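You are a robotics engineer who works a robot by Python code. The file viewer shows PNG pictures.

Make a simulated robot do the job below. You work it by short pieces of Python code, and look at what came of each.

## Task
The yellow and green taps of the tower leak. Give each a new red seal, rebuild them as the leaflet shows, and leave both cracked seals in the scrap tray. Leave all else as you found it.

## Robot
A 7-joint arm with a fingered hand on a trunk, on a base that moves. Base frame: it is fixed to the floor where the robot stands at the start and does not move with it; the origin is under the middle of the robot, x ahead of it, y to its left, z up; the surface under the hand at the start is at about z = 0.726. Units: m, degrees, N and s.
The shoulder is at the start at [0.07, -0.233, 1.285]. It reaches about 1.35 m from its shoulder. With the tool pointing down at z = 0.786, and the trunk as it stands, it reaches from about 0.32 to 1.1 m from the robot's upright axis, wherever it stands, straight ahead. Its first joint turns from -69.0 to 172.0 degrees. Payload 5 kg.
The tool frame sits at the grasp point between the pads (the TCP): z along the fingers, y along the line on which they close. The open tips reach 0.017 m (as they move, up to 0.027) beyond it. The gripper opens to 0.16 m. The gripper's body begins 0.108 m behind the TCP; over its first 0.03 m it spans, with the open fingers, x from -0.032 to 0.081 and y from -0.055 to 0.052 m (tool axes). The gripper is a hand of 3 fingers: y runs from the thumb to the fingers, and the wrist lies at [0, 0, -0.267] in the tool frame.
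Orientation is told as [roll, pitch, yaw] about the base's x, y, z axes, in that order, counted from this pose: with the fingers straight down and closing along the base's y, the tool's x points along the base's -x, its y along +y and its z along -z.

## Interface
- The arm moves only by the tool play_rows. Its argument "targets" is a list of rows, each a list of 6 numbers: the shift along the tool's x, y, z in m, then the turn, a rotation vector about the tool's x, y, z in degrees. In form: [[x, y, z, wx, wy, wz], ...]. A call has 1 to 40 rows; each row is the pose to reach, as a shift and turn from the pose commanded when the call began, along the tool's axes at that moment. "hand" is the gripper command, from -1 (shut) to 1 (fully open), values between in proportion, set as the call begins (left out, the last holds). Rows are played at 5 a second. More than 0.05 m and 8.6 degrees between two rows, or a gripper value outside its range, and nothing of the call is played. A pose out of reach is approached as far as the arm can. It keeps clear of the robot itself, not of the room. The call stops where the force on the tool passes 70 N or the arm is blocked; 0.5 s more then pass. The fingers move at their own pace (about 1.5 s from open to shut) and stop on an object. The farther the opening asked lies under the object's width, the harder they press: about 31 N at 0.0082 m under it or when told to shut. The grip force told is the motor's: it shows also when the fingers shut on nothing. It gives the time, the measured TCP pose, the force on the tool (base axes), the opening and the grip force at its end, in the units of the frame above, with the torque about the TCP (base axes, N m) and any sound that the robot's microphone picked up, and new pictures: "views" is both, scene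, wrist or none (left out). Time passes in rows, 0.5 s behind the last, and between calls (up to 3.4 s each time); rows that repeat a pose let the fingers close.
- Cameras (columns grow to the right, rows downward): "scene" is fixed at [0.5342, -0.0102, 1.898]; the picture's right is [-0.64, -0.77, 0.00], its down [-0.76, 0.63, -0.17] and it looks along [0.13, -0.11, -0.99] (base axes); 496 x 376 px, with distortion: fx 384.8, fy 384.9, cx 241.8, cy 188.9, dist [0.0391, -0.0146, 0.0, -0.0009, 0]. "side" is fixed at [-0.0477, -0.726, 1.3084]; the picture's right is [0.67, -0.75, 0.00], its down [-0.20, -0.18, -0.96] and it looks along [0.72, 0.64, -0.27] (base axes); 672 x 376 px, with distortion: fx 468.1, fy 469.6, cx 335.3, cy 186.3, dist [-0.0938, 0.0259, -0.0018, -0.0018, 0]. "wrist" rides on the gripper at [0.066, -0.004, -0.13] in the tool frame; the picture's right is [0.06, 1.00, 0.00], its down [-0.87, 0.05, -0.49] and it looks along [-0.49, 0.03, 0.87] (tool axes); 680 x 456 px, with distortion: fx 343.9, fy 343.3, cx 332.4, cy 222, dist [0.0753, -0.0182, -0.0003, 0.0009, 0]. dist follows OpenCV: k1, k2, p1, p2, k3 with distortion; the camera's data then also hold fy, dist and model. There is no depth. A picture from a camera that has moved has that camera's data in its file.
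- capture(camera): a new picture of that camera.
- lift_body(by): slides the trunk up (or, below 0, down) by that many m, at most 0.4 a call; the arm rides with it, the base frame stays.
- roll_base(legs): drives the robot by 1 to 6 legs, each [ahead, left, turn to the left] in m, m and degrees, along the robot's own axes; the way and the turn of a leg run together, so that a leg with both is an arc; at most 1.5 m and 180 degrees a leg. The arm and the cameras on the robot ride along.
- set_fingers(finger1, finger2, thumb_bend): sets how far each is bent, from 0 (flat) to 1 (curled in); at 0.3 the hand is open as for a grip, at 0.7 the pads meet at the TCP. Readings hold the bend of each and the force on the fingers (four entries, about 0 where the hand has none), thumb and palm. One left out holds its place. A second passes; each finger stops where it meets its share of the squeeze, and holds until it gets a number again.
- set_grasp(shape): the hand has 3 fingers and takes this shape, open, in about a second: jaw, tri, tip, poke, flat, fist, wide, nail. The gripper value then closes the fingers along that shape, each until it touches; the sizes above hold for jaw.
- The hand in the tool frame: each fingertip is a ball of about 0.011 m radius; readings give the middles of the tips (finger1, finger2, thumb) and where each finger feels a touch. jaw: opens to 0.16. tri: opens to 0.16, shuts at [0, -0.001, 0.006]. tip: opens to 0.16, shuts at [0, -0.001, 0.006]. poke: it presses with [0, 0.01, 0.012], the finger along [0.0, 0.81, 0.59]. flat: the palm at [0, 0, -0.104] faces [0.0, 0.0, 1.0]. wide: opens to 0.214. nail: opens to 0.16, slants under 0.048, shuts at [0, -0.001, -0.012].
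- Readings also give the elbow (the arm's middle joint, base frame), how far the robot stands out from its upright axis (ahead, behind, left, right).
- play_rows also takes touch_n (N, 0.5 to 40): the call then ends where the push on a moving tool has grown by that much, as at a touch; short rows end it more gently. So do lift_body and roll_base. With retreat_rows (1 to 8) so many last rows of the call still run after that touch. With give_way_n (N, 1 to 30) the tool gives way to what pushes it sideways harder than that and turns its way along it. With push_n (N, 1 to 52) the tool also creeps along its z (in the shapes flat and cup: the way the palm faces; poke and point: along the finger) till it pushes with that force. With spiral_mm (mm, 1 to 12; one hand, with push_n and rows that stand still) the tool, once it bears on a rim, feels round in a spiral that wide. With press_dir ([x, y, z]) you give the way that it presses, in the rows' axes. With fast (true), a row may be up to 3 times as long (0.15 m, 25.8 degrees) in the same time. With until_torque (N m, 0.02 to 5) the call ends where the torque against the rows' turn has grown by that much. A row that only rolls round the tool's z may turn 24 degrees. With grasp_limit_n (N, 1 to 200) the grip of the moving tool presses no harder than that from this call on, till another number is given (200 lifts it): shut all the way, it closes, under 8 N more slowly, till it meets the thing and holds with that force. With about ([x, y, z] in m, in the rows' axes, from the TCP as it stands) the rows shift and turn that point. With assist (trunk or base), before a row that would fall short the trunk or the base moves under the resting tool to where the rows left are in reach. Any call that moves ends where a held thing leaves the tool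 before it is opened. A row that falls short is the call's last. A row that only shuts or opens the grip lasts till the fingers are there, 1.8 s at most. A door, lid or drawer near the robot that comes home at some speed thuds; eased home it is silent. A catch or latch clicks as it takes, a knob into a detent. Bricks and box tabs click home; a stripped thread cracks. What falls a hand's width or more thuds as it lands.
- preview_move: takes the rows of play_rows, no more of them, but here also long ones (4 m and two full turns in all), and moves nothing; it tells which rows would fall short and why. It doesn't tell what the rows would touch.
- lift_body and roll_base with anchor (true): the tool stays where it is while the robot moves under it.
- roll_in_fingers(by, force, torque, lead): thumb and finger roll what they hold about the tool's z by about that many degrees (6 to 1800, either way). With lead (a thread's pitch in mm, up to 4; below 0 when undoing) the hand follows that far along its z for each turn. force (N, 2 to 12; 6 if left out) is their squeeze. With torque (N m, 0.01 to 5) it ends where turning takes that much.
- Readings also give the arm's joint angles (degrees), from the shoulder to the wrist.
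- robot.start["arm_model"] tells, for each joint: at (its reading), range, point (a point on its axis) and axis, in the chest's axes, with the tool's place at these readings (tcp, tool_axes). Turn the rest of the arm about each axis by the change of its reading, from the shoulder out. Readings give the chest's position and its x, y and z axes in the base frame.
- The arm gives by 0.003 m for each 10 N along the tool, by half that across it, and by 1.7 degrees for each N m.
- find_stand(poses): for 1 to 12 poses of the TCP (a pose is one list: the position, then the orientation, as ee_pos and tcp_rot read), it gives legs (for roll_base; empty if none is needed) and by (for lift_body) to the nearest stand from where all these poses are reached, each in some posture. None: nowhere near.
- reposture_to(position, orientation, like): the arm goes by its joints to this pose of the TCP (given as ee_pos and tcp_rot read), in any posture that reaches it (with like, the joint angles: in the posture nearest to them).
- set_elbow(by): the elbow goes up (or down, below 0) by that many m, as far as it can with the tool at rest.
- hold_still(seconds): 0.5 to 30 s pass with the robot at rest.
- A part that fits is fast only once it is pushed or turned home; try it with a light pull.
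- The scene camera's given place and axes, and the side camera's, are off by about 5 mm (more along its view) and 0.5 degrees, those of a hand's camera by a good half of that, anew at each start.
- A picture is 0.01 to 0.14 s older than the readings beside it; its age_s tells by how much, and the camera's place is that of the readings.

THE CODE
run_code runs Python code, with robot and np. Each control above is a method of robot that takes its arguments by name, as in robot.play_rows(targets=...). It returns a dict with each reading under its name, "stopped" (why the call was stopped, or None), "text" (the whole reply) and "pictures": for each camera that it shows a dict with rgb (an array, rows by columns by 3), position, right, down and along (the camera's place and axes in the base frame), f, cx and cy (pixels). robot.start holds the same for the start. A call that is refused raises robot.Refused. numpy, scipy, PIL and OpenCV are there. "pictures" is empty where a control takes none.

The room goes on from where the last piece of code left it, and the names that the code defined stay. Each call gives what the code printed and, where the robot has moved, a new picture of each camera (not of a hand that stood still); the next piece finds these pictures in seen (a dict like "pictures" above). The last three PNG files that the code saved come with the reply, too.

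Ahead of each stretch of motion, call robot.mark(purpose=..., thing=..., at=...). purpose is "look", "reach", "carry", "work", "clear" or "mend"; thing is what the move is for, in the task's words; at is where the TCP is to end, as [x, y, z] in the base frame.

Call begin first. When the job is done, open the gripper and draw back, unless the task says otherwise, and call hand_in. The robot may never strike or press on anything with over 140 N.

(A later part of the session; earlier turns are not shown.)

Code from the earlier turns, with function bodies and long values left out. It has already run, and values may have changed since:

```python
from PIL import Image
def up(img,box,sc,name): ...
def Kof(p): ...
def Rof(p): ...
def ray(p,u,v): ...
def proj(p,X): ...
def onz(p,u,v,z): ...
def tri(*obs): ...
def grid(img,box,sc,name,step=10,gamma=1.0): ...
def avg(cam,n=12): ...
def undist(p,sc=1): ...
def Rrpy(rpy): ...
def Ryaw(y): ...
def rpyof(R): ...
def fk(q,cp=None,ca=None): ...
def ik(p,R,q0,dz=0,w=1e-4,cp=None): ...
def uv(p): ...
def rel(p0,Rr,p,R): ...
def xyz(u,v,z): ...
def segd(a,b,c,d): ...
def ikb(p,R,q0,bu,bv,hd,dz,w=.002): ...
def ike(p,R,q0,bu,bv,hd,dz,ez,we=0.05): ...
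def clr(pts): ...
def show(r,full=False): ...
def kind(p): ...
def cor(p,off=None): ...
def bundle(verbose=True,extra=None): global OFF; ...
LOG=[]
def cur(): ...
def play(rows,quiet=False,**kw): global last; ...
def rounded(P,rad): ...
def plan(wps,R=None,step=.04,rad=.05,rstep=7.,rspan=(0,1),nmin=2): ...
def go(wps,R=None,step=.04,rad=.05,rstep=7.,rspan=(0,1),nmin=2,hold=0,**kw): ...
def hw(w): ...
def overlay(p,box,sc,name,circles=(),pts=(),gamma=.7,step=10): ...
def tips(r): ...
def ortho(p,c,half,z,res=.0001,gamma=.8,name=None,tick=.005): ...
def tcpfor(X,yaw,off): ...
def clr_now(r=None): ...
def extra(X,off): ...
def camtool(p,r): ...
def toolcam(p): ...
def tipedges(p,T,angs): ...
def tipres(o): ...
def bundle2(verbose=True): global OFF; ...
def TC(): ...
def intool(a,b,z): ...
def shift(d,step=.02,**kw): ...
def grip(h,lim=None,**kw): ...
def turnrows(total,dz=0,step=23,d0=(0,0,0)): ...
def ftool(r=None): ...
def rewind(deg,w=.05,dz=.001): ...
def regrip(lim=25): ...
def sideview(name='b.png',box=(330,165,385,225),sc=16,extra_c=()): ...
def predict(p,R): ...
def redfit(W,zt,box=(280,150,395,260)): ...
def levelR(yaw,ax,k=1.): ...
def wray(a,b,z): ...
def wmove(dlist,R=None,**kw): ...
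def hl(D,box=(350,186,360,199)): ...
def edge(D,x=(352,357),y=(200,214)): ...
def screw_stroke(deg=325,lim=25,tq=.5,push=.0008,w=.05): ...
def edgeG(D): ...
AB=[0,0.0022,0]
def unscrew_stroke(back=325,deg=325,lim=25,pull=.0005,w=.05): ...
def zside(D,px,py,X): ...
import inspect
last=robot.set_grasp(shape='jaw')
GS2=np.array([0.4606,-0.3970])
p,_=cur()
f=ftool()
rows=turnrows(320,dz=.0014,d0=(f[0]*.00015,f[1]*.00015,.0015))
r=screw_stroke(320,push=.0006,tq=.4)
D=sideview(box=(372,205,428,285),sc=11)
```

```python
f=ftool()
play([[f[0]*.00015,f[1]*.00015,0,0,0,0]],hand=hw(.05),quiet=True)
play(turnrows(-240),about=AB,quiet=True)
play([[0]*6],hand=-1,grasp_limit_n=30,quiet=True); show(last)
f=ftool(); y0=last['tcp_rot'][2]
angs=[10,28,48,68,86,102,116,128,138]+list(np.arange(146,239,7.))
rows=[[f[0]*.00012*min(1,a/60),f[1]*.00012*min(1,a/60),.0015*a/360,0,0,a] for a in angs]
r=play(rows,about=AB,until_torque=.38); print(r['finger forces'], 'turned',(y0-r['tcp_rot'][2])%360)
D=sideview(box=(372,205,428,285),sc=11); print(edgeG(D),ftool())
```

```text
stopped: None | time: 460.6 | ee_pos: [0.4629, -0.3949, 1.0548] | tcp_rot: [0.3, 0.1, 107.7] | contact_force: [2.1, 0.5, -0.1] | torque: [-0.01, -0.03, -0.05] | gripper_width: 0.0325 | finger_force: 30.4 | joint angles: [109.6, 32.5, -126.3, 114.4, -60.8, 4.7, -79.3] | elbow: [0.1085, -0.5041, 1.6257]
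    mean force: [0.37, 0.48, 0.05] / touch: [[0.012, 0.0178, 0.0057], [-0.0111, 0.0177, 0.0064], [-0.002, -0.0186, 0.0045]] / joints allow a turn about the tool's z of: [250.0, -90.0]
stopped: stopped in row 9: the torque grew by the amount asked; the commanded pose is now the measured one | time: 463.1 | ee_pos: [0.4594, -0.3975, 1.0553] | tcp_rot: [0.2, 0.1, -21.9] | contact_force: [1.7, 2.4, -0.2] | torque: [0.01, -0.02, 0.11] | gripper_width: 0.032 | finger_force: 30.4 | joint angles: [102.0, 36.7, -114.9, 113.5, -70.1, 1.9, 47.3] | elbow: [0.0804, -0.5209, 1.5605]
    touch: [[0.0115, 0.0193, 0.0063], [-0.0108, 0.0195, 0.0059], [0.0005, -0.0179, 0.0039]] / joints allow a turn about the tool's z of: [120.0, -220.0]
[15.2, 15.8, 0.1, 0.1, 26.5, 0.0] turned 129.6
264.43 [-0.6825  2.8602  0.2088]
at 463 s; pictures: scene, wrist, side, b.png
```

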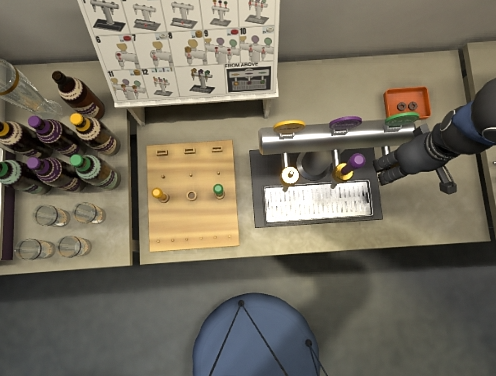

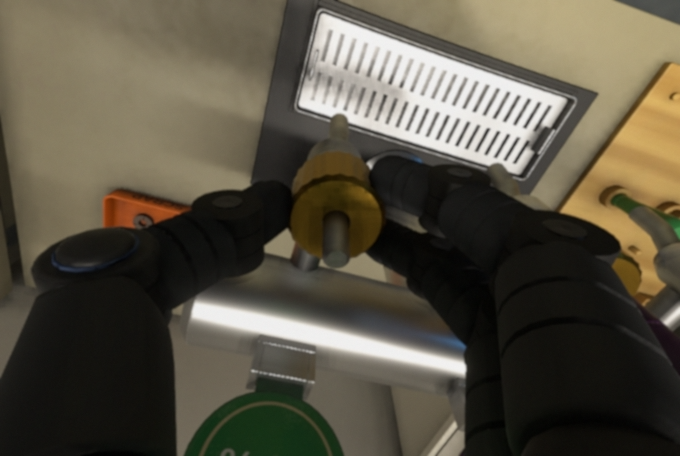

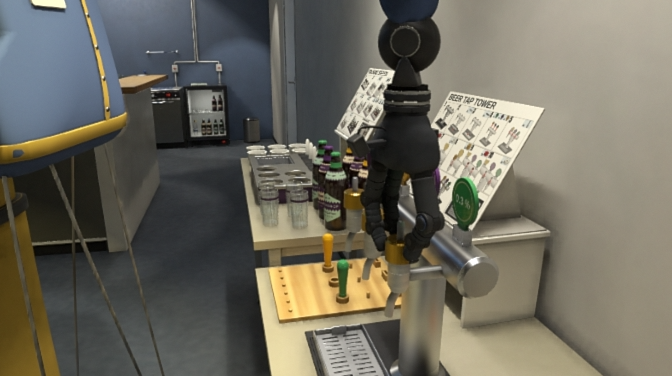

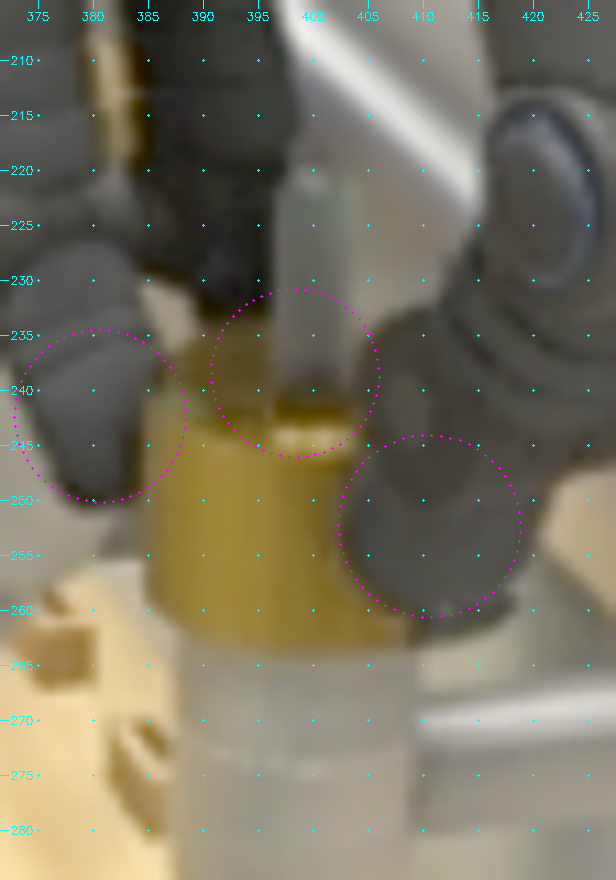

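```python
y0=last['tcp_rot'][2]; f=ftool()
rows=[[f[0]*.0001,f[1]*.0001,0,0,0,a] for a in np.arange(2,21,2.)]
r=play(rows+[rows[-1]],about=AB,until_torque=.42); print(r['finger forces'], 'turned',(y0-r['tcp_rot'][2])%360)
D=sideview(box=(372,205,428,285),sc=11); print(edgeG(D),ftool())
```

```text
stopped: stopped in row 10: the torque grew by the amount asked; the commanded pose is now the measured one | time: 466.4 | ee_pos: [0.4591, -0.3969, 1.0549] | tcp_rot: [0.4, 0.3, -38.5] | contact_force: [0.3, 1.4, 0.2] | torque: [0.02, -0.01, 0.37] | gripper_width: 0.032 | finger_force: 30.5 | joint angles: [101.0, 37.2, -113.6, 113.4, -70.9, 1.5, 63.6] | elbow: [0.0763, -0.5227, 1.5589]
    touch: [[0.0108, 0.0186, 0.0045], [-0.0121, 0.0194, 0.0063], [0.0004, -0.0183, 0.0039]] / joints allow a turn about the tool's z of: [110.0, -240.0]
[16.8, 16.2, 0.0, 0.0, 27.7, 0.0] turned 16.6
265.11 [ 0.6378  1.2837 -0.1877]
at 466 s; pictures: scene, wrist, side, b.png
```

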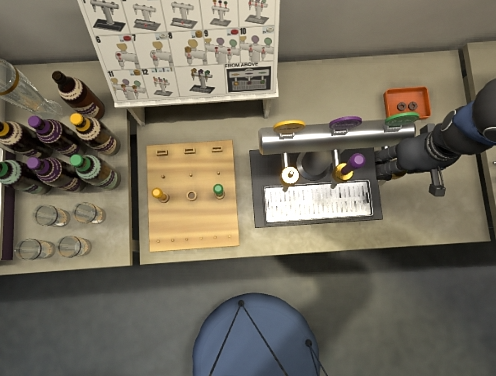

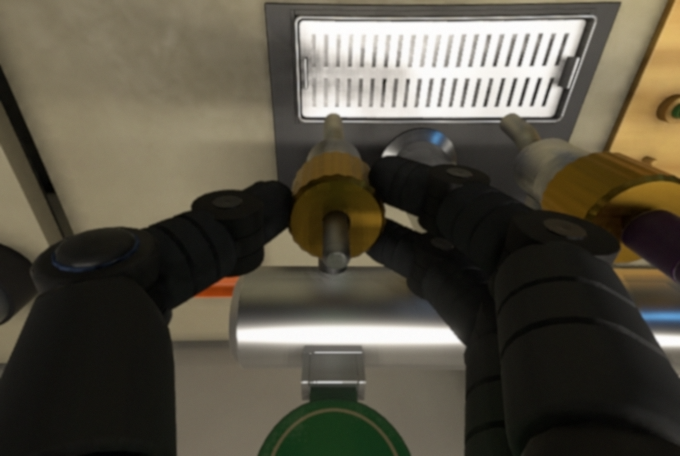

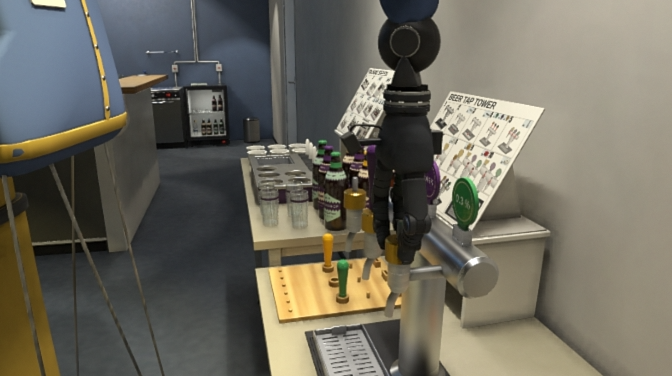

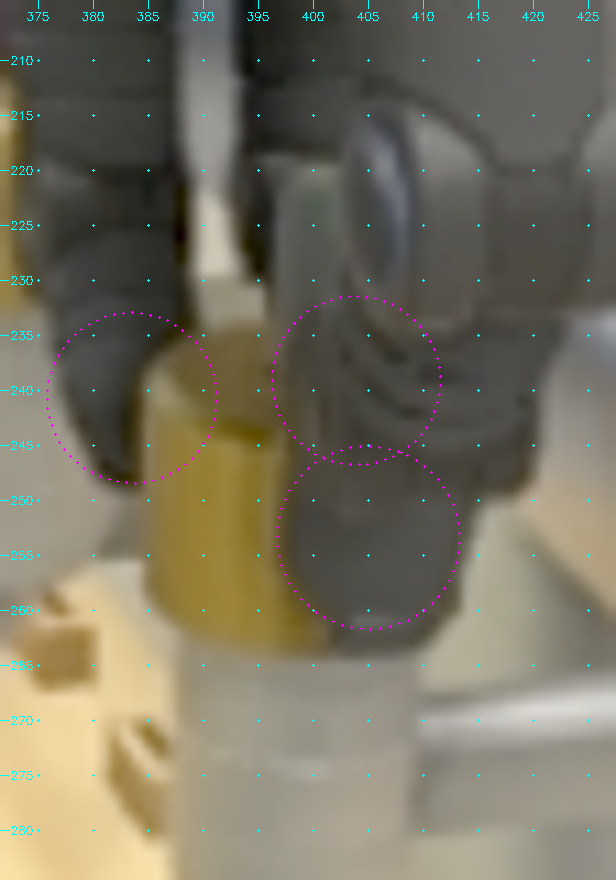

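```python
p,_=cur()
robot.mark(purpose='clear',thing='green tap brass collar',at=[float(p[0]),float(p[1]),1.15])
r=grip(hw(.05))
HG=np.array([0.7159,-0.0742,0.807])
robot.mark(purpose='reach',thing='green handle',at=[float(x) for x in HG])
wps=[np.r_[p[:2],1.225],xyz(.60,.25,1.225),np.r_[HG[:2],1.12],np.r_[HG[:2],.862]]
rows=plan(wps,-36,step=.042,rad=[.05,.08,.08],rspan=(.15,.6)); print(len(rows))
pv=robot.preview_move(targets=[[float(x) for x in w] for w in rows])['text']; print(pv)
print(predict(HG,Ryaw(-36)))
if pv.startswith('every'):
    r=play(rows); print(clr_now())
    W=avg('wrist',4); grid(W['rgb'],(270,90,400,250),5,'a.png',step=10,gamma=.7)
    D=avg('side',6); print(edgeG(D), edge(D)); grid(D['rgb'],(335,170,425,290),8,'b.png',step=10,gamma=.6)
for r in LOG:
    if 244<r['time']<275: print(r['time'],r['ee_pos'],r['tcp_rot'][2],r['contact_force'],r['gripper_width'],r['finger_force'],(r['stopped'] or '')[:40], r.get('sound',''))
```

```text
stopped: None | time: 468.3 | ee_pos: [0.459, -0.3971, 1.0545] | tcp_rot: [0.4, 0.3, -39.1] | contact_force: [-0.4, 0.8, 0.5] | torque: [0.02, 0.0, 0.01] | gripper_width: 0.0494 | finger_force: 0.1 | joint angles: [100.9, 37.2, -113.6, 113.4, -70.9, 1.5, 64.2] | elbow: [0.0768, -0.5233, 1.5576]
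    mean force: [0.27, 0.41, 0.34] / joints allow a turn about the tool's z of: [110.0, -240.0]
    [0.0, 0.1, 0.0, 0.0, 0.1, 0.0] [[0.0152, 0.0366, 0.0068], [-0.015, 0.0358, 0.0059], [0.0005, -0.0377, 0.0049]]
23
every row is in reach
fingertips at the last pose, as now bent (base frame): [[0.725, -0.036, 0.854], [0.749, -0.054, 0.855], [0.694, -0.104, 0.856]]
(array([  78.,   -5., -115.,   85.,  -65.,  -10.,   77.]), np.float64(0.133), array([ 0.542, -0.009,  1.355]))
stopped: None | time: 474.0 | ee_pos: [0.7154, -0.0748, 0.863] | tcp_rot: [0.0, 0.0, -35.9] | contact_force: [-1.0, 0.0, -0.1] | torque: [0.04, -0.04, -0.02] | gripper_width: 0.0489 | finger_force: 0.1 | joint angles: [91.2, -8.1, -123.2, 91.9, -56.7, -0.1, 86.0] | elbow: [0.4564, -0.3176, 1.4622]
    joints allow a turn about the tool's z of: [100.0, -270.0]
(0.19, array([0.559, 0.015, 1.46 ]), array([0.621, 0.365, 1.226]))
264.44 209.46
244.3 [0.4573, -0.3975, 1.1899] -36.3 [0.2, -0.7, -0.6] 0.0524 0.0  
245.4 [0.4593, -0.4009, 1.1412] -36.3 [0.5, -0.2, -0.8] 0.0346 0.0  
246.9 [0.4603, -0.4011, 1.1407] -36.3 [0.3, 0.2, -0.1] 0.0162 14.0  
249.2 [0.4589, -0.3996, 1.1874] -36.3 [-0.1, 0.4, -0.2] 0.0147 13.9  
253.5 [0.7165, -0.073, 0.8324] -35.7 [0.0, -1.2, -0.6] 0.0147 14.0  
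255.5 [0.7159, -0.0742, 0.807] -35.7 [-0.5, -0.9, 0.8] 0.0156 17.3 stopped in row 8: the force on the tool  
257.4 [0.7154, -0.0741, 0.8069] -35.7 [-0.1, 0.3, 0.0] 0.0552 0.1  
263.3 [0.4592, -0.3944, 1.1134] -132.3 [0.5, -0.1, 0.2] 0.0548 0.1  
264.6 [0.458, -0.3934, 1.052] -132.3 [-0.8, 0.5, 0.7] 0.0483 0.0  
266.5 [0.4583, -0.3937, 1.0515] -132.5 [1.4, -1.5, 0.2] 0.0328 29.9  
267.3 [0.4583, -0.3935, 1.0514] -127.9 [0.1, -2.5, 0.5] 0.0328 29.9  
268.2 [0.4581, -0.3938, 1.0514] -120.8 [-0.1, -3.9, -0.1] 0.0328 30.4  
271.8 [0.4594, -0.3931, 1.0529] -167.0 [2.1, -2.6, -0.7] 0.0322 30.1  
273.0 [0.4586, -0.3922, 1.0537] -167.4 [-0.6, -0.7, 0.3] 0.0505 0.2
at 474 s; pictures: scene, wrist, side, a.png, b.png
```

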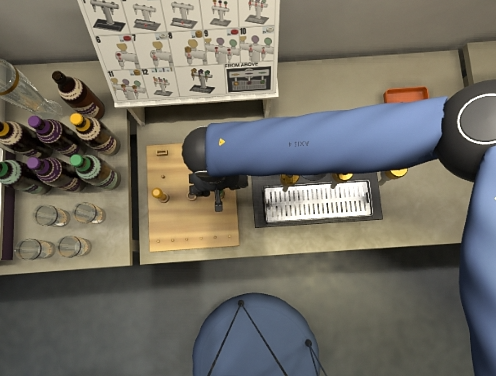

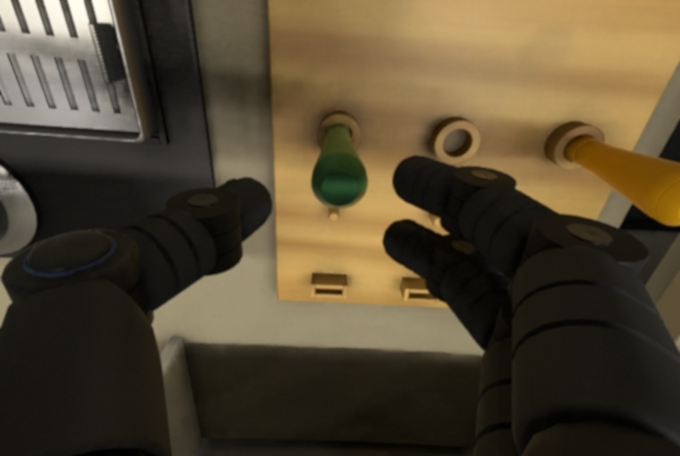

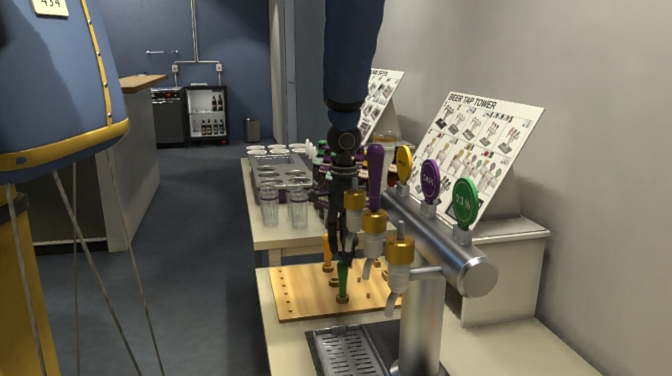

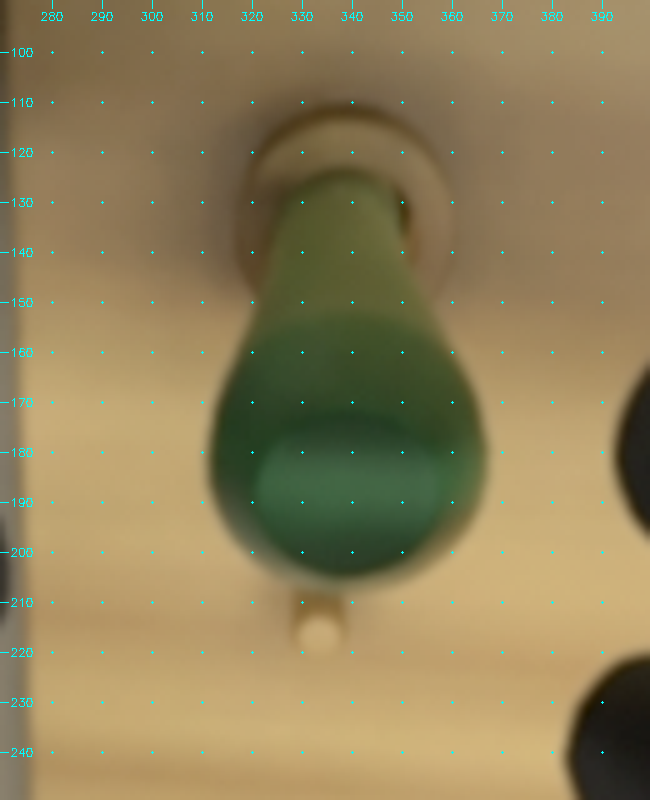

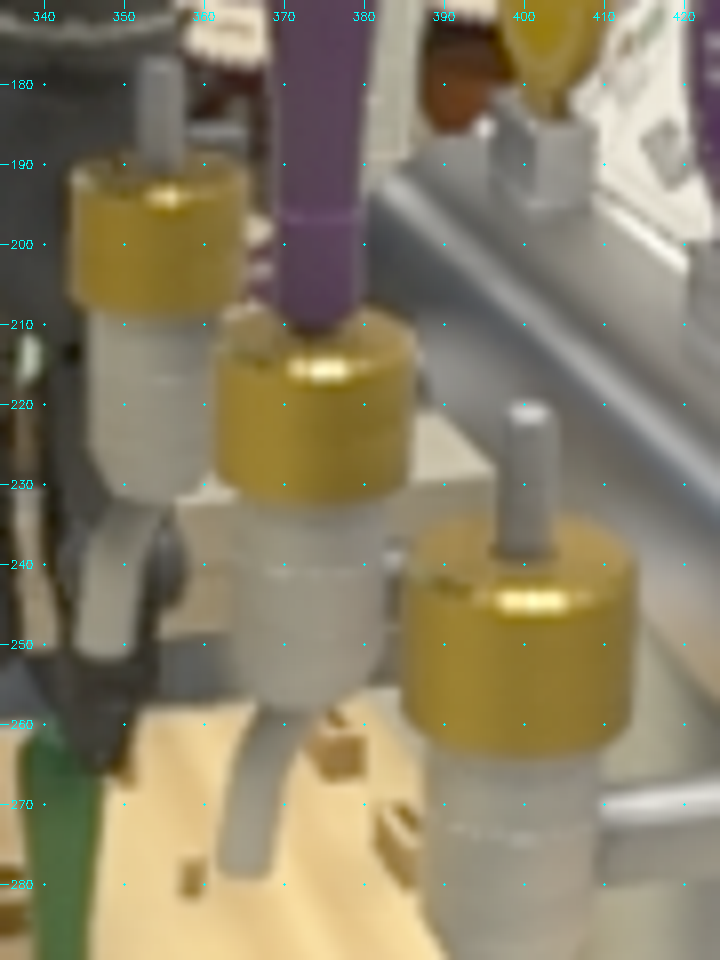

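```python
p,R=cur()
a=intool(339.3,188.5,p[2]-.836); b=intool(338.3,134,p[2]-.7475); print(a,b)
c=a*.62+b*.38
dx,dy=c[0],c[1]-.0028
h=p[2]-.8075
r=play([[dx*f,dy*f,z,0,0,0] for f,z in ((.6,.008),(1,.025),(1,h-.012),(1,h-.003),(1,h))],hand=hw(.036))
W=avg('wrist',3); grid(W['rgb'],(260,120,420,300),5,'b.png',step=10,gamma=.7)
r=grip(-1,20)
W=avg('wrist',3); grid(W['rgb'],(260,120,420,300),5,'a.png',step=10,gamma=.7)
```

```text
[0.0002 0.0035 0.027 ] [0.0029 0.0043 0.1155]
stopped: None | time: 475.4 | ee_pos: [0.716, -0.0723, 0.8055] | tcp_rot: [0.0, 0.0, -35.9] | contact_force: [-0.5, -0.6, 0.2] | torque: [-0.02, -0.01, 0.0] | gripper_width: 0.0341 | finger_force: 0.0 | joint angles: [84.3, -8.1, -123.1, 86.7, -57.6, -4.1, 81.7] | elbow: [0.4536, -0.3124, 1.4002]
    joints allow a turn about the tool's z of: [100.0, -270.0]
stopped: None | time: 476.9 | ee_pos: [0.7156, -0.0724, 0.8058] | tcp_rot: [0.0, 0.0, -35.9] | contact_force: [0.6, -0.4, -0.3] | torque: [-0.03, 0.01, 0.0] | gripper_width: 0.0152 | finger_force: 13.7 | joint angles: [84.3, -8.1, -123.1, 86.8, -57.6, -4.1, 81.7] | elbow: [0.4536, -0.3118, 1.4009]
    mean force: [0.07, 0.18, 0.07] / touch: [[0.0093, 0.0092, 0.005], [-0.0087, 0.0115, 0.0058], [-0.0007, -0.0108, 0.0039]] / joints allow a turn about the tool's z of: [100.0, -270.0]
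    [5.8, 6.8, 0.0, 0.0, 13.3, 0.0] [[0.0143, 0.0164, 0.0062], [-0.0156, 0.0149, 0.006], [-0.0005, -0.0205, 0.0041]]
at 477 s; pictures: scene, wrist, side, b.png, a.png
```

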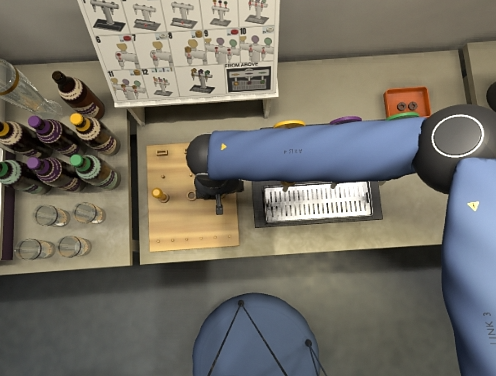

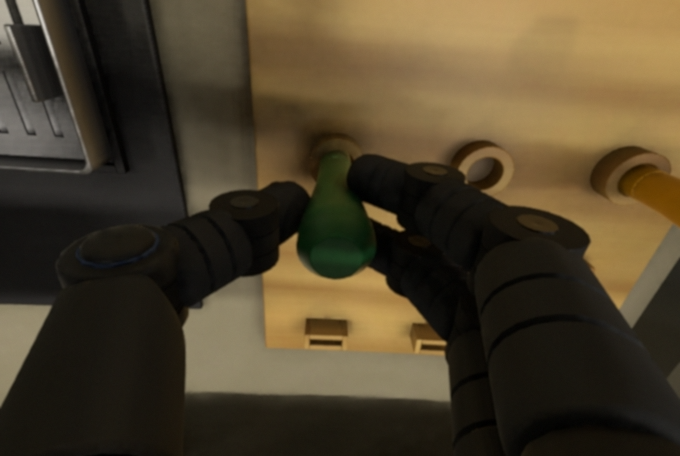

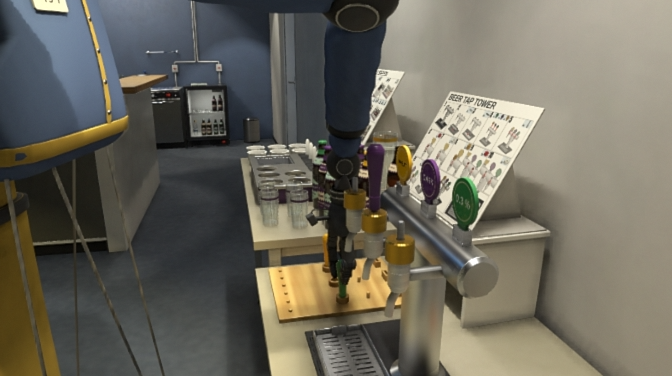

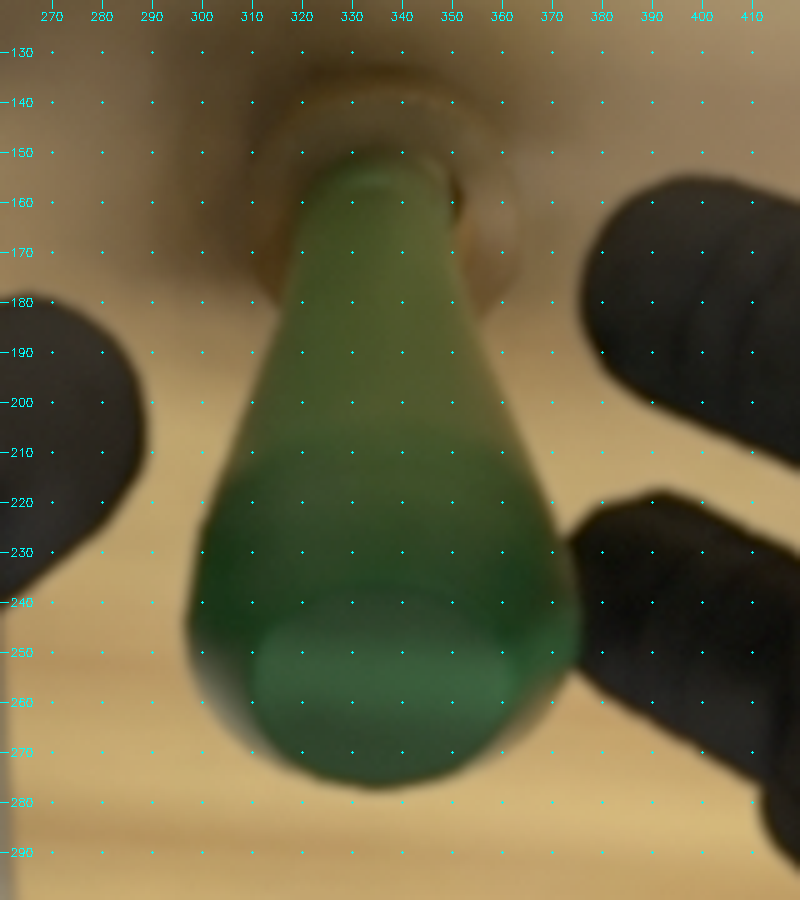

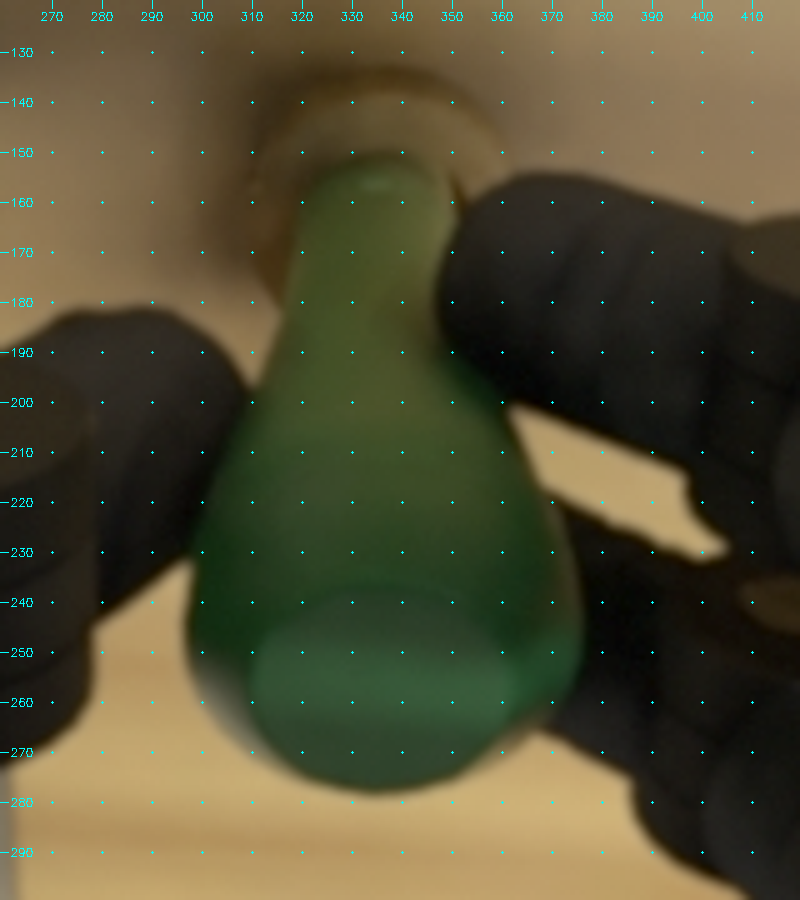

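```python
p,R=cur()
top=intool(336,258,p[2]-.836); ft=intool(334.5,163,p[2]-.7475); print(top,ft)
robot.mark(purpose='carry',thing='green handle',at=[float(GS2[0]),float(GS2[1]),1.141])
T=tcpfor([GS2[0],GS2[1],1.173],-36,[.0015,.0012,0])
r=play([[0,0,-z,0,0,0] for z in (.004,.012,.025)],quiet=True); show(r)
wps=[np.r_[p[:2],1.10],xyz(.55,.20,1.22),xyz(.55,.02,1.22),np.r_[T[:2],1.215],T]
rows=plan(wps,-36,step=.04,rad=[.10,.06,.04,.025]); rows+=[rows[-1]]; print(len(rows))
pv=robot.preview_move(targets=[[float(x) for x in w] for w in rows])['text']; print(pv)
if pv.startswith('every') and r['finger_force']>8:
    r=play(rows)
    print(r['fingertips'],r['finger forces'])
    W=avg('wrist',6); grid(W['rgb'],(285,100,385,220),7,'a.png',step=10,gamma=.7)
    sideview(box=(372,150,428,250),sc=9)
```

```text
[-0.001   0.0013 -0.0302] [0.0019 0.0013 0.0583]
stopped: None | time: 478.0 | ee_pos: [0.7149, -0.0724, 0.83] | tcp_rot: [0.0, 0.0, -35.9] | contact_force: [-0.9, 0.0, -0.1] | torque: [0.05, 0.0, 0.02] | gripper_width: 0.0146 | finger_force: 13.5 | joint angles: [85.9, -7.3, -121.6, 88.8, -59.0, -3.7, 82.7] | elbow: [0.4523, -0.3196, 1.4163]
    touch: [[0.0094, 0.0104, 0.0053], [-0.0092, 0.0107, 0.0054], [-0.0004, -0.0102, 0.004]] / joints allow a turn about the tool's z of: [100.0, -270.0]
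23
every row is in reach
fingertips at the last pose, as now bent (base frame): [[0.459, -0.377, 1.168], [0.484, -0.394, 1.168], [0.45, -0.415, 1.17]]
stopped: None | time: 483.7 | ee_pos: [0.4605, -0.3986, 1.1747] | tcp_rot: [0.0, 0.0, -35.9] | contact_force: [-0.1, -0.3, -1.5] | torque: [-0.02, -0.01, -0.03] | gripper_width: 0.0141 | finger_force: 13.7 | joint angles: [116.1, 35.9, -117.8, 116.1, -70.4, 13.4, 63.7] | elbow: [0.0659, -0.4952, 1.6682]
    touch: [[0.0091, 0.0108, 0.0046], [-0.0105, 0.0109, 0.0065], [-0.0001, -0.0099, 0.0044]] / joints allow a turn about the tool's z of: [110.0, -240.0]
[[0.0143, 0.0164, 0.0062], [-0.0142, 0.0156, 0.007], [-0.0004, -0.019, 0.0034]] [6.9, 9.2, 0.0, 0.0, 13.2, 0.1]
at 484 s; pictures: scene, wrist, side, a.png, b.png
```

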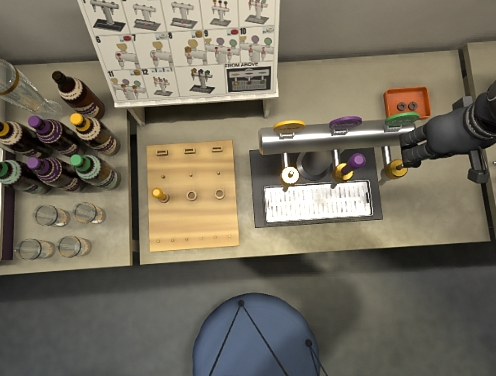

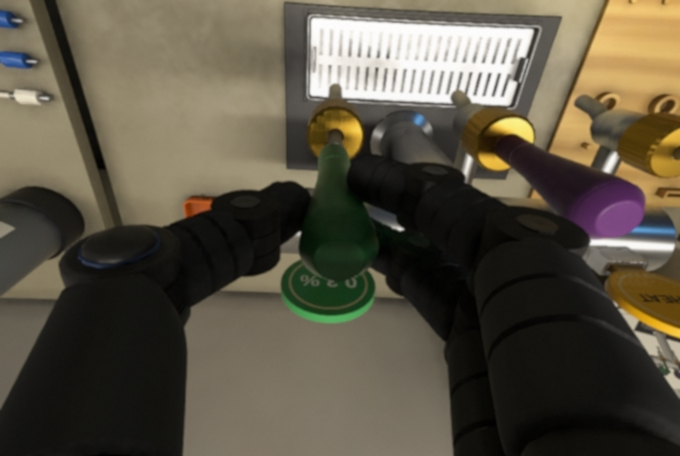

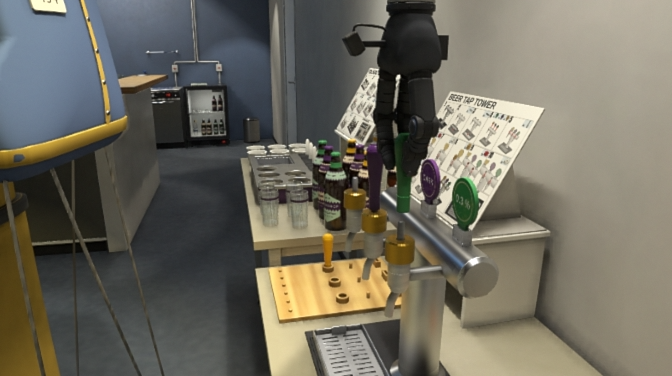

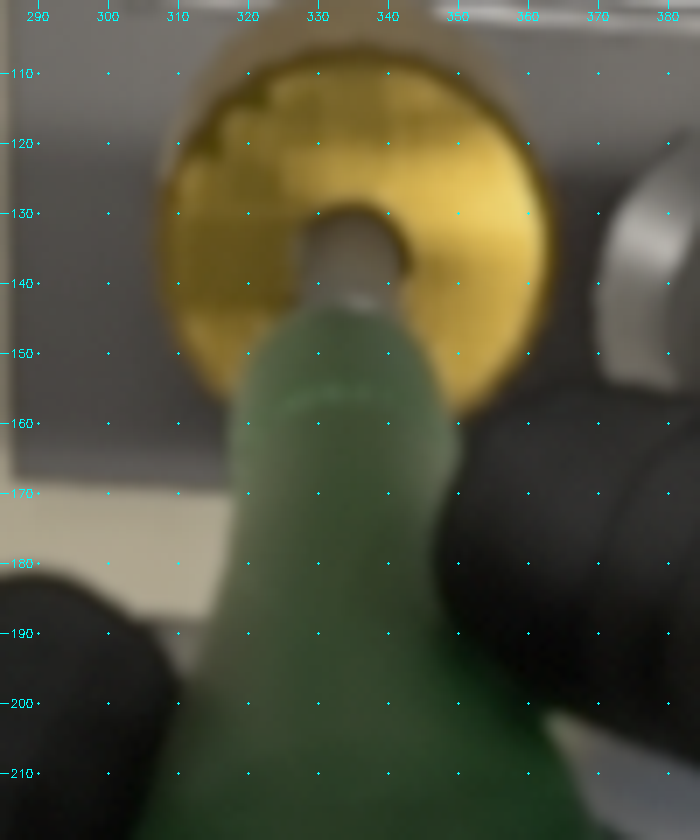

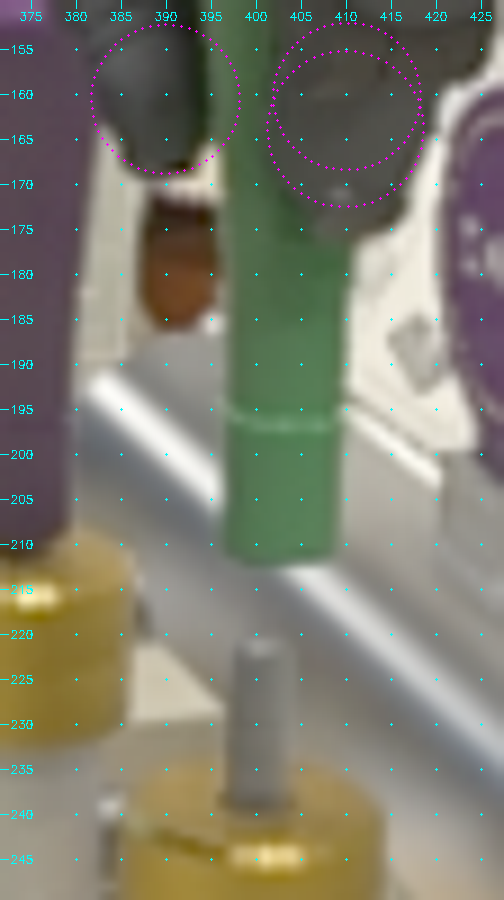

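```python
p,R=cur()
print('foot edge',intool(333.5,143.3,.0723),'sides',intool(317.3,163,.054),intool(350.5,163,.054))
print('collar',intool(335.3,135.6,p[2]-1.060), 'edges',intool(335.3,107.8,p[2]-1.060),intool(307,135,p[2]-1.06),intool(364,135,p[2]-1.06))
print('top',intool(338,258,-.0302))
W=avg('wrist',4); grid(W['rgb'],(280,200,400,300),7,'a.png',step=10,gamma=.5)
D=avg('side',6); grid(D['rgb'],(380,120,425,250),7,'b.png',step=5,gamma=.6)
```

```text
foot edge [0.009  0.0003 0.0723] sides [ 0.0028 -0.0084  0.054 ] [0.004 0.01  0.054]
collar [0.0019 0.0023 0.1147] edges [0.0207 0.0009 0.1147] [ 0.001  -0.0177  0.1147] [0.0036 0.0225 0.1147]
top [-0.0009  0.0019 -0.0302]
at 484 s; pictures: a.png, b.png
```

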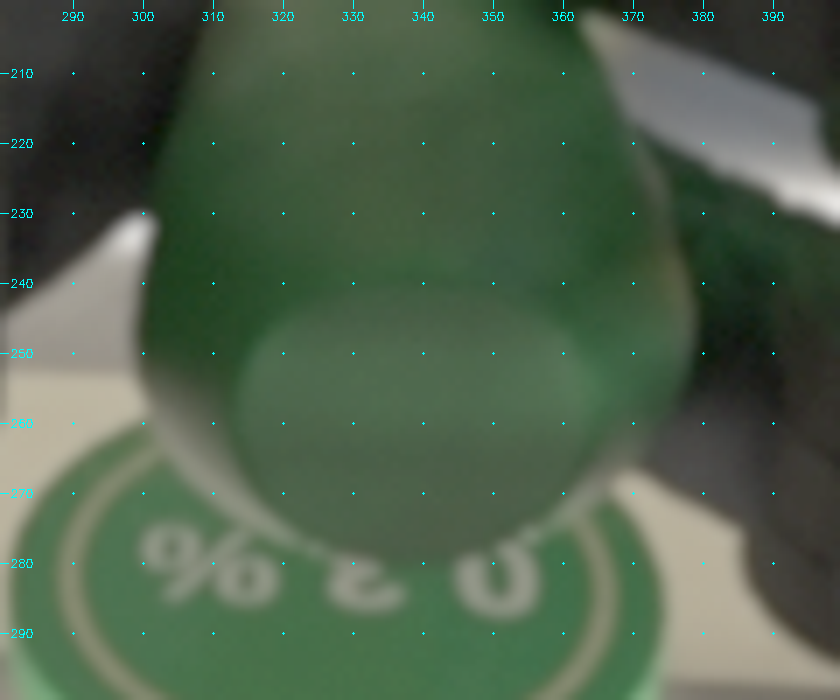

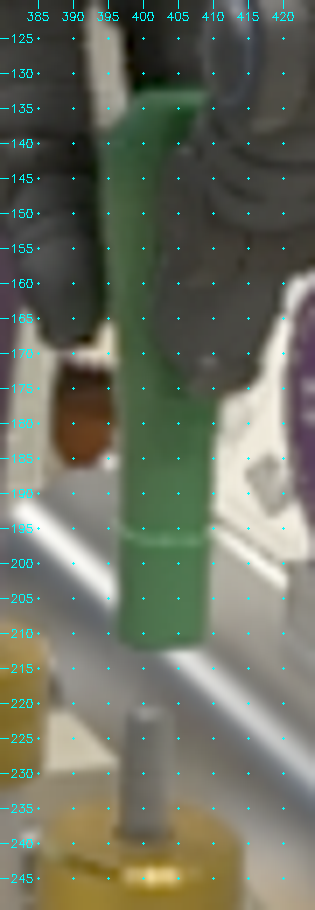

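```python
dx,dy=.0021,.0013
r=play([[dx,dy,z,0,0,0] for z in (.003,.008,.012,.014,.016,.018,.021,.024)],touch_n=3)
print(r['finger forces'],ftool())
W=avg('wrist',6); grid(W['rgb'],(285,110,385,230),7,'a.png',step=10,gamma=.7)
D=avg('side',6); grid(D['rgb'],(378,195,424,255),14,'b.png',step=5,gamma=.6)
```

```text
stopped: None | time: 485.7 | ee_pos: [0.4611, -0.3959, 1.1494] | tcp_rot: [0.0, 0.0, -35.9] | contact_force: [-0.4, 0.0, 0.3] | torque: [0.03, -0.02, 0.03] | gripper_width: 0.0141 | finger_force: 14.1 | joint angles: [114.1, 35.8, -118.2, 116.3, -69.6, 11.2, 64.1] | elbow: [0.0706, -0.4987, 1.6525]
    touch: [[0.0093, 0.0094, 0.005], [-0.0101, 0.0108, 0.0064], [0.0002, -0.0096, 0.004]] / joints allow a turn about the tool's z of: [110.0, -240.0]
[6.9, 9.2, 0.1, 0.1, 13.3, 0.1] [ 0.324  -0.2345 -0.3   ]
at 486 s; pictures: scene, wrist, side, a.png, b.png
```

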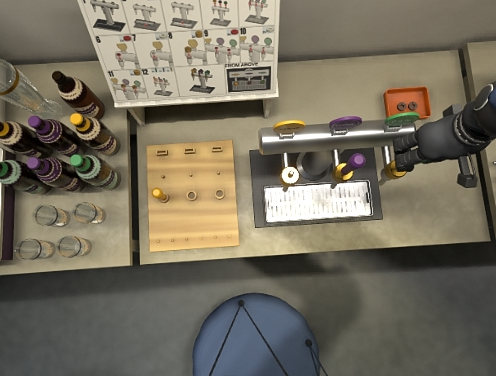

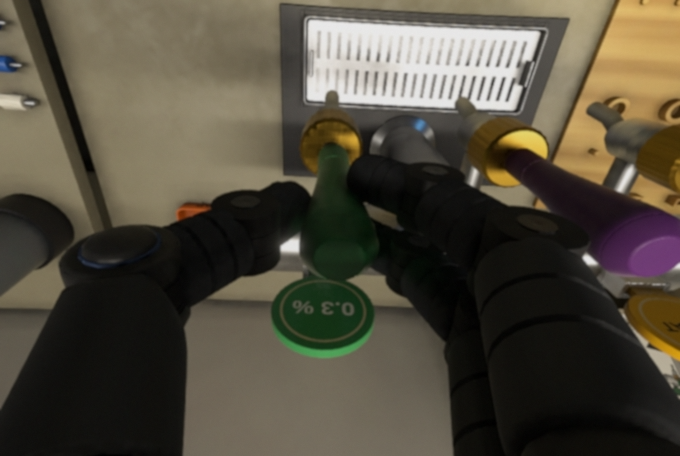

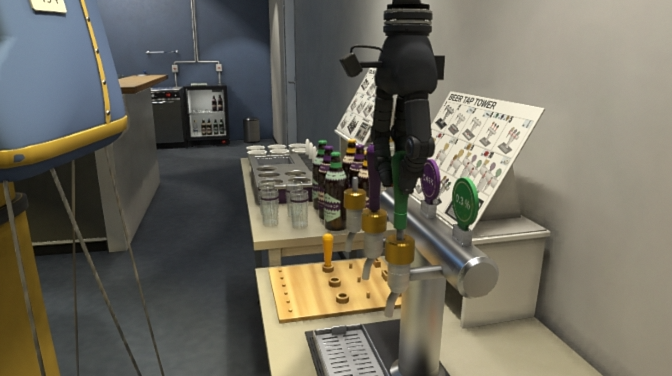

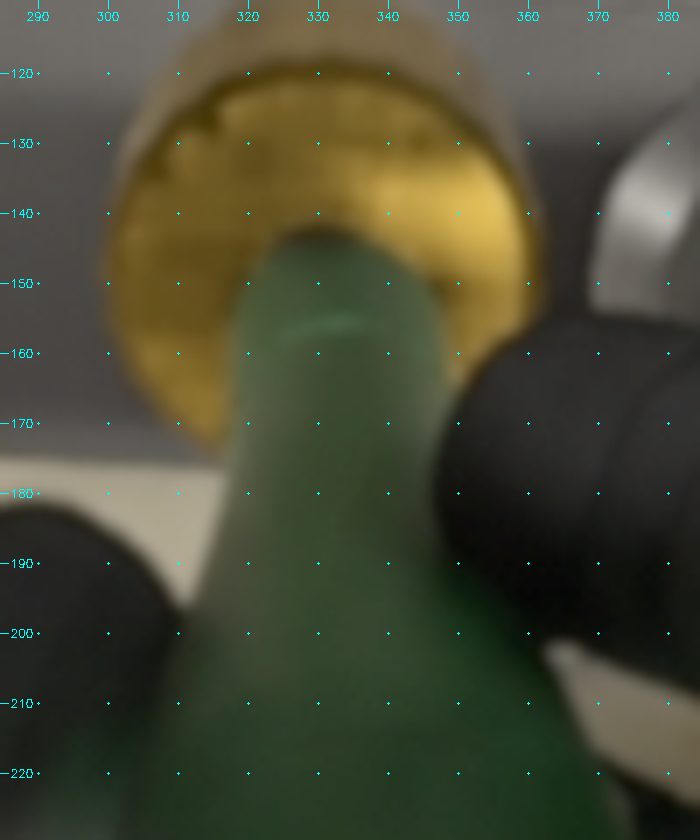

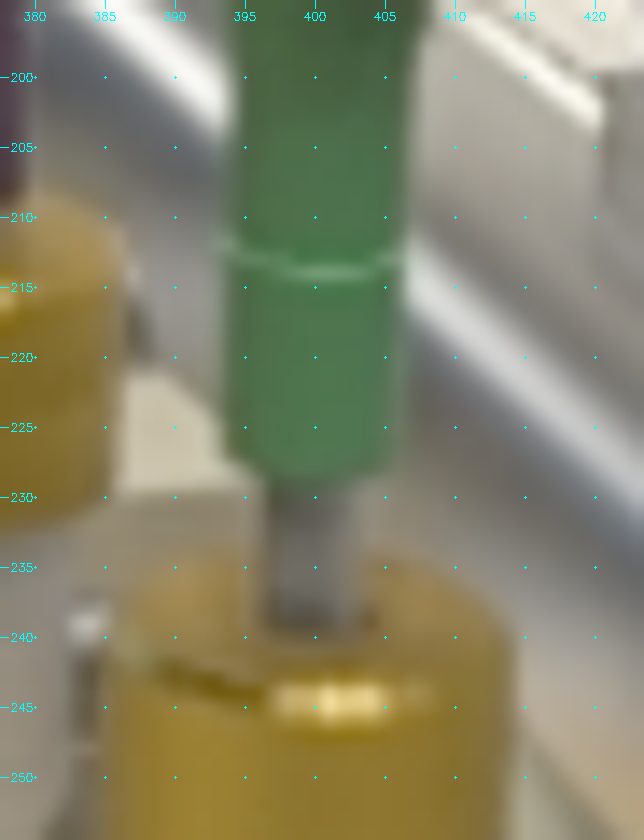

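```python
p,_=cur()
robot.mark(purpose='work',thing='green handle',at=[float(p[0]),float(p[1]),1.139])
r=play([[-.0002,-.0005,z,0,0,0] for z in (.002,.004,.006,.008,.010,.012,.014)],touch_n=14)
print(r['text'])
D=avg('side',6); grid(D['rgb'],(378,195,424,255),14,'b.png',step=5,gamma=.6)
W=avg('wrist',4); grid(W['rgb'],(280,120,400,300),5,'a.png',step=10,gamma=.6)
```

```text
stopped: None | time: 487.6 | ee_pos: [0.4605, -0.3981, 1.1363] | tcp_rot: [0.0, -0.1, -35.9] | contact_force: [0.1, -0.9, 2.4] | torque: [-0.01, -0.05, -0.01] | gripper_width: 0.0144 | finger_force: 14.8 | joint angles: [113.5, 35.6, -119.2, 116.0, -68.6, 10.4, 63.9] | elbow: [0.0723, -0.4991, 1.6518]
    touch: [[0.0098, 0.011, 0.0047], [-0.0098, 0.0103, 0.0061], [-0.0002, -0.0101, 0.0045]] / joints allow a turn about the tool's z of: [110.0, -240.0] / heard: snap
time: 487.6
ee_pos: [0.4605, -0.3981, 1.1363]
tcp_rot: [0.0, -0.1, -35.9]
contact_force: [0.1, -0.9, 2.4]
torque: [-0.01, -0.05, -0.01]
gripper_width: 0.0144
finger_force: 14.8
shape: jaw
bend: [0.67, 0.67, 0.66]
finger forces: [7.4, 9.8, 0.0, 0.0, 14.6, 0.0]
fingertips: [[0.0143, 0.0164, 0.0062], [-0.0154, 0.0156, 0.0063], [-0.0004, -0.019, 0.0034]]
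touch: [[0.0098, 0.011, 0.0047], [-0.0098, 0.0103, 0.0061], [-0.0002, -0.0101, 0.0045]]
joint angles: [113.5, 35.6, -119.2, 116.0, -68.6, 10.4, 63.9]
elbow: [0.0723, -0.4991, 1.6518]
joints allow a turn about the tool's z of: [110.0, -240.0]
trunk travel left (down, up): [-0.866, 0.074]
robot x, y, heading: [0.1499, 0.2377, -49.4]
stands out: [0.737, 0.28, 0.28, 0.633]
chest position: [0.1465, 0.2277, 1.4738]
chest axes: [[0.648, -0.7616, -0.0043], [0.7616, 0.648, 0.0036], [0.0, -0.0056, 1.0]]
heard: snap
at 488 s; pictures: scene, wrist, side, b.png, a.png
```

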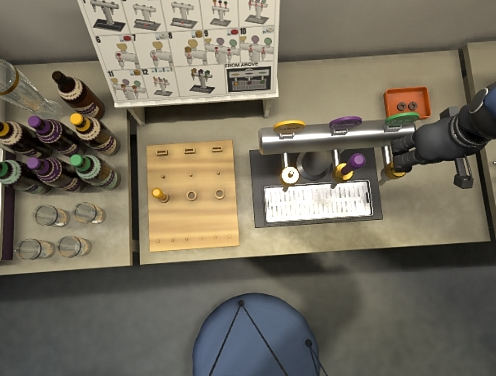

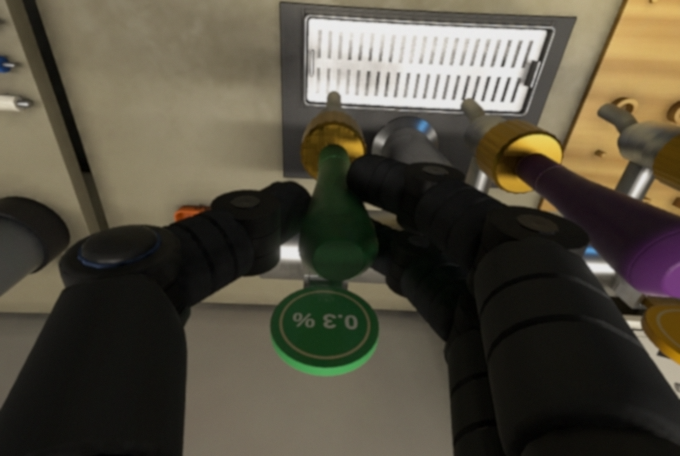

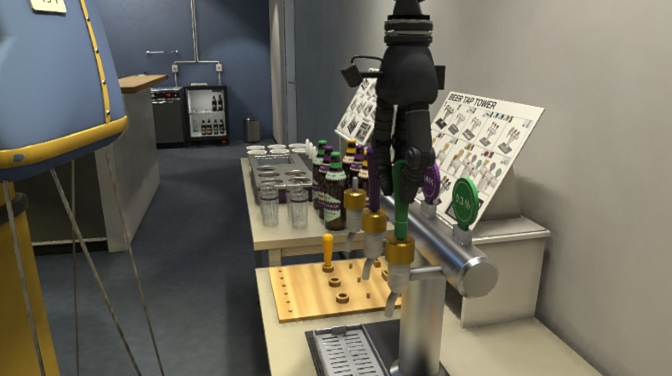

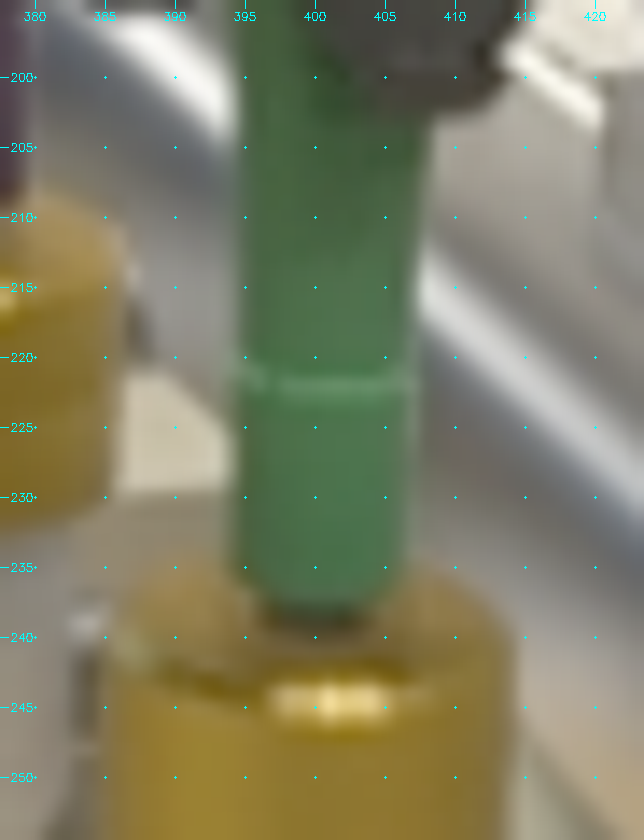

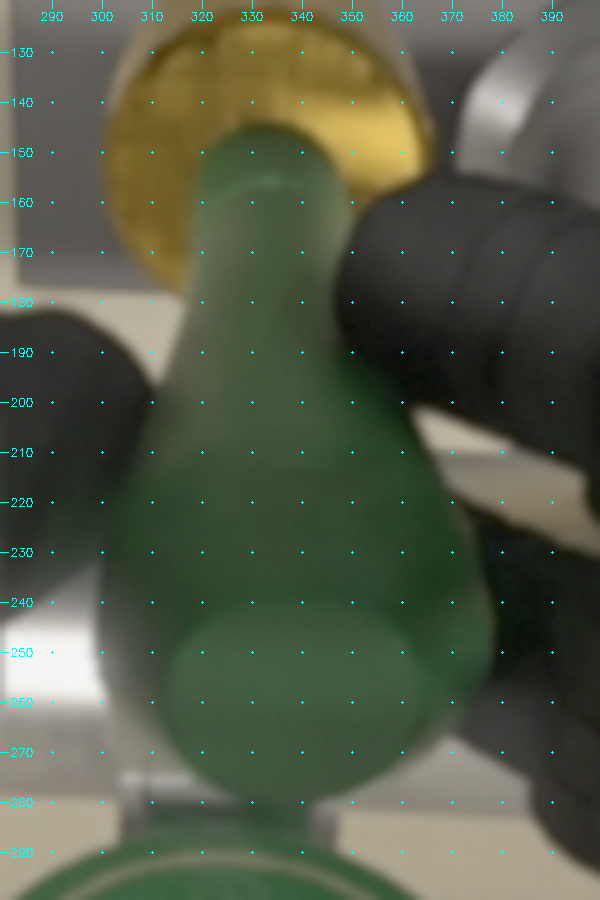

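```python
r=play([[0,0,-z,0,0,0] for z in (.001,.002,.003,.003,.003)],touch_n=5.5)
print(r.get('mean force'),r.get('heard'))
D=avg('side',6); S0=robot.start['pictures']['side']
box=(378,195,424,255)
a=Image.fromarray((255*(D['rgb']/255.)**.6).astype(np.uint8)).crop(box).resize((46*10,60*10),Image.BICUBIC)
b=Image.fromarray((255*(S0['rgb']/255.)**.6).astype(np.uint8)).crop(box).resize((46*10,60*10),Image.BICUBIC)
Image.fromarray(np.hstack([np.array(a),np.array(b)])).save('a.png')
```

```text
stopped: None | time: 488.8 | ee_pos: [0.4609, -0.3981, 1.1368] | tcp_rot: [0.0, 0.0, -35.9] | contact_force: [-0.4, 1.4, -2.0] | torque: [0.0, -0.01, 0.01] | gripper_width: 0.0138 | finger_force: 13.4 | joint angles: [113.5, 35.6, -119.1, 116.0, -68.6, 10.4, 63.9] | elbow: [0.0723, -0.4991, 1.6518]
    mean force: [0.21, 0.14, -1.25] / touch: [[0.0096, 0.0097, 0.005], [-0.0101, 0.0112, 0.0058], [0.0005, -0.0106, 0.0049]] / joints allow a turn about the tool's z of: [110.0, -240.0]
[0.21, 0.14, -1.25] None
at 489 s; pictures: scene, wrist, side, a.png
```

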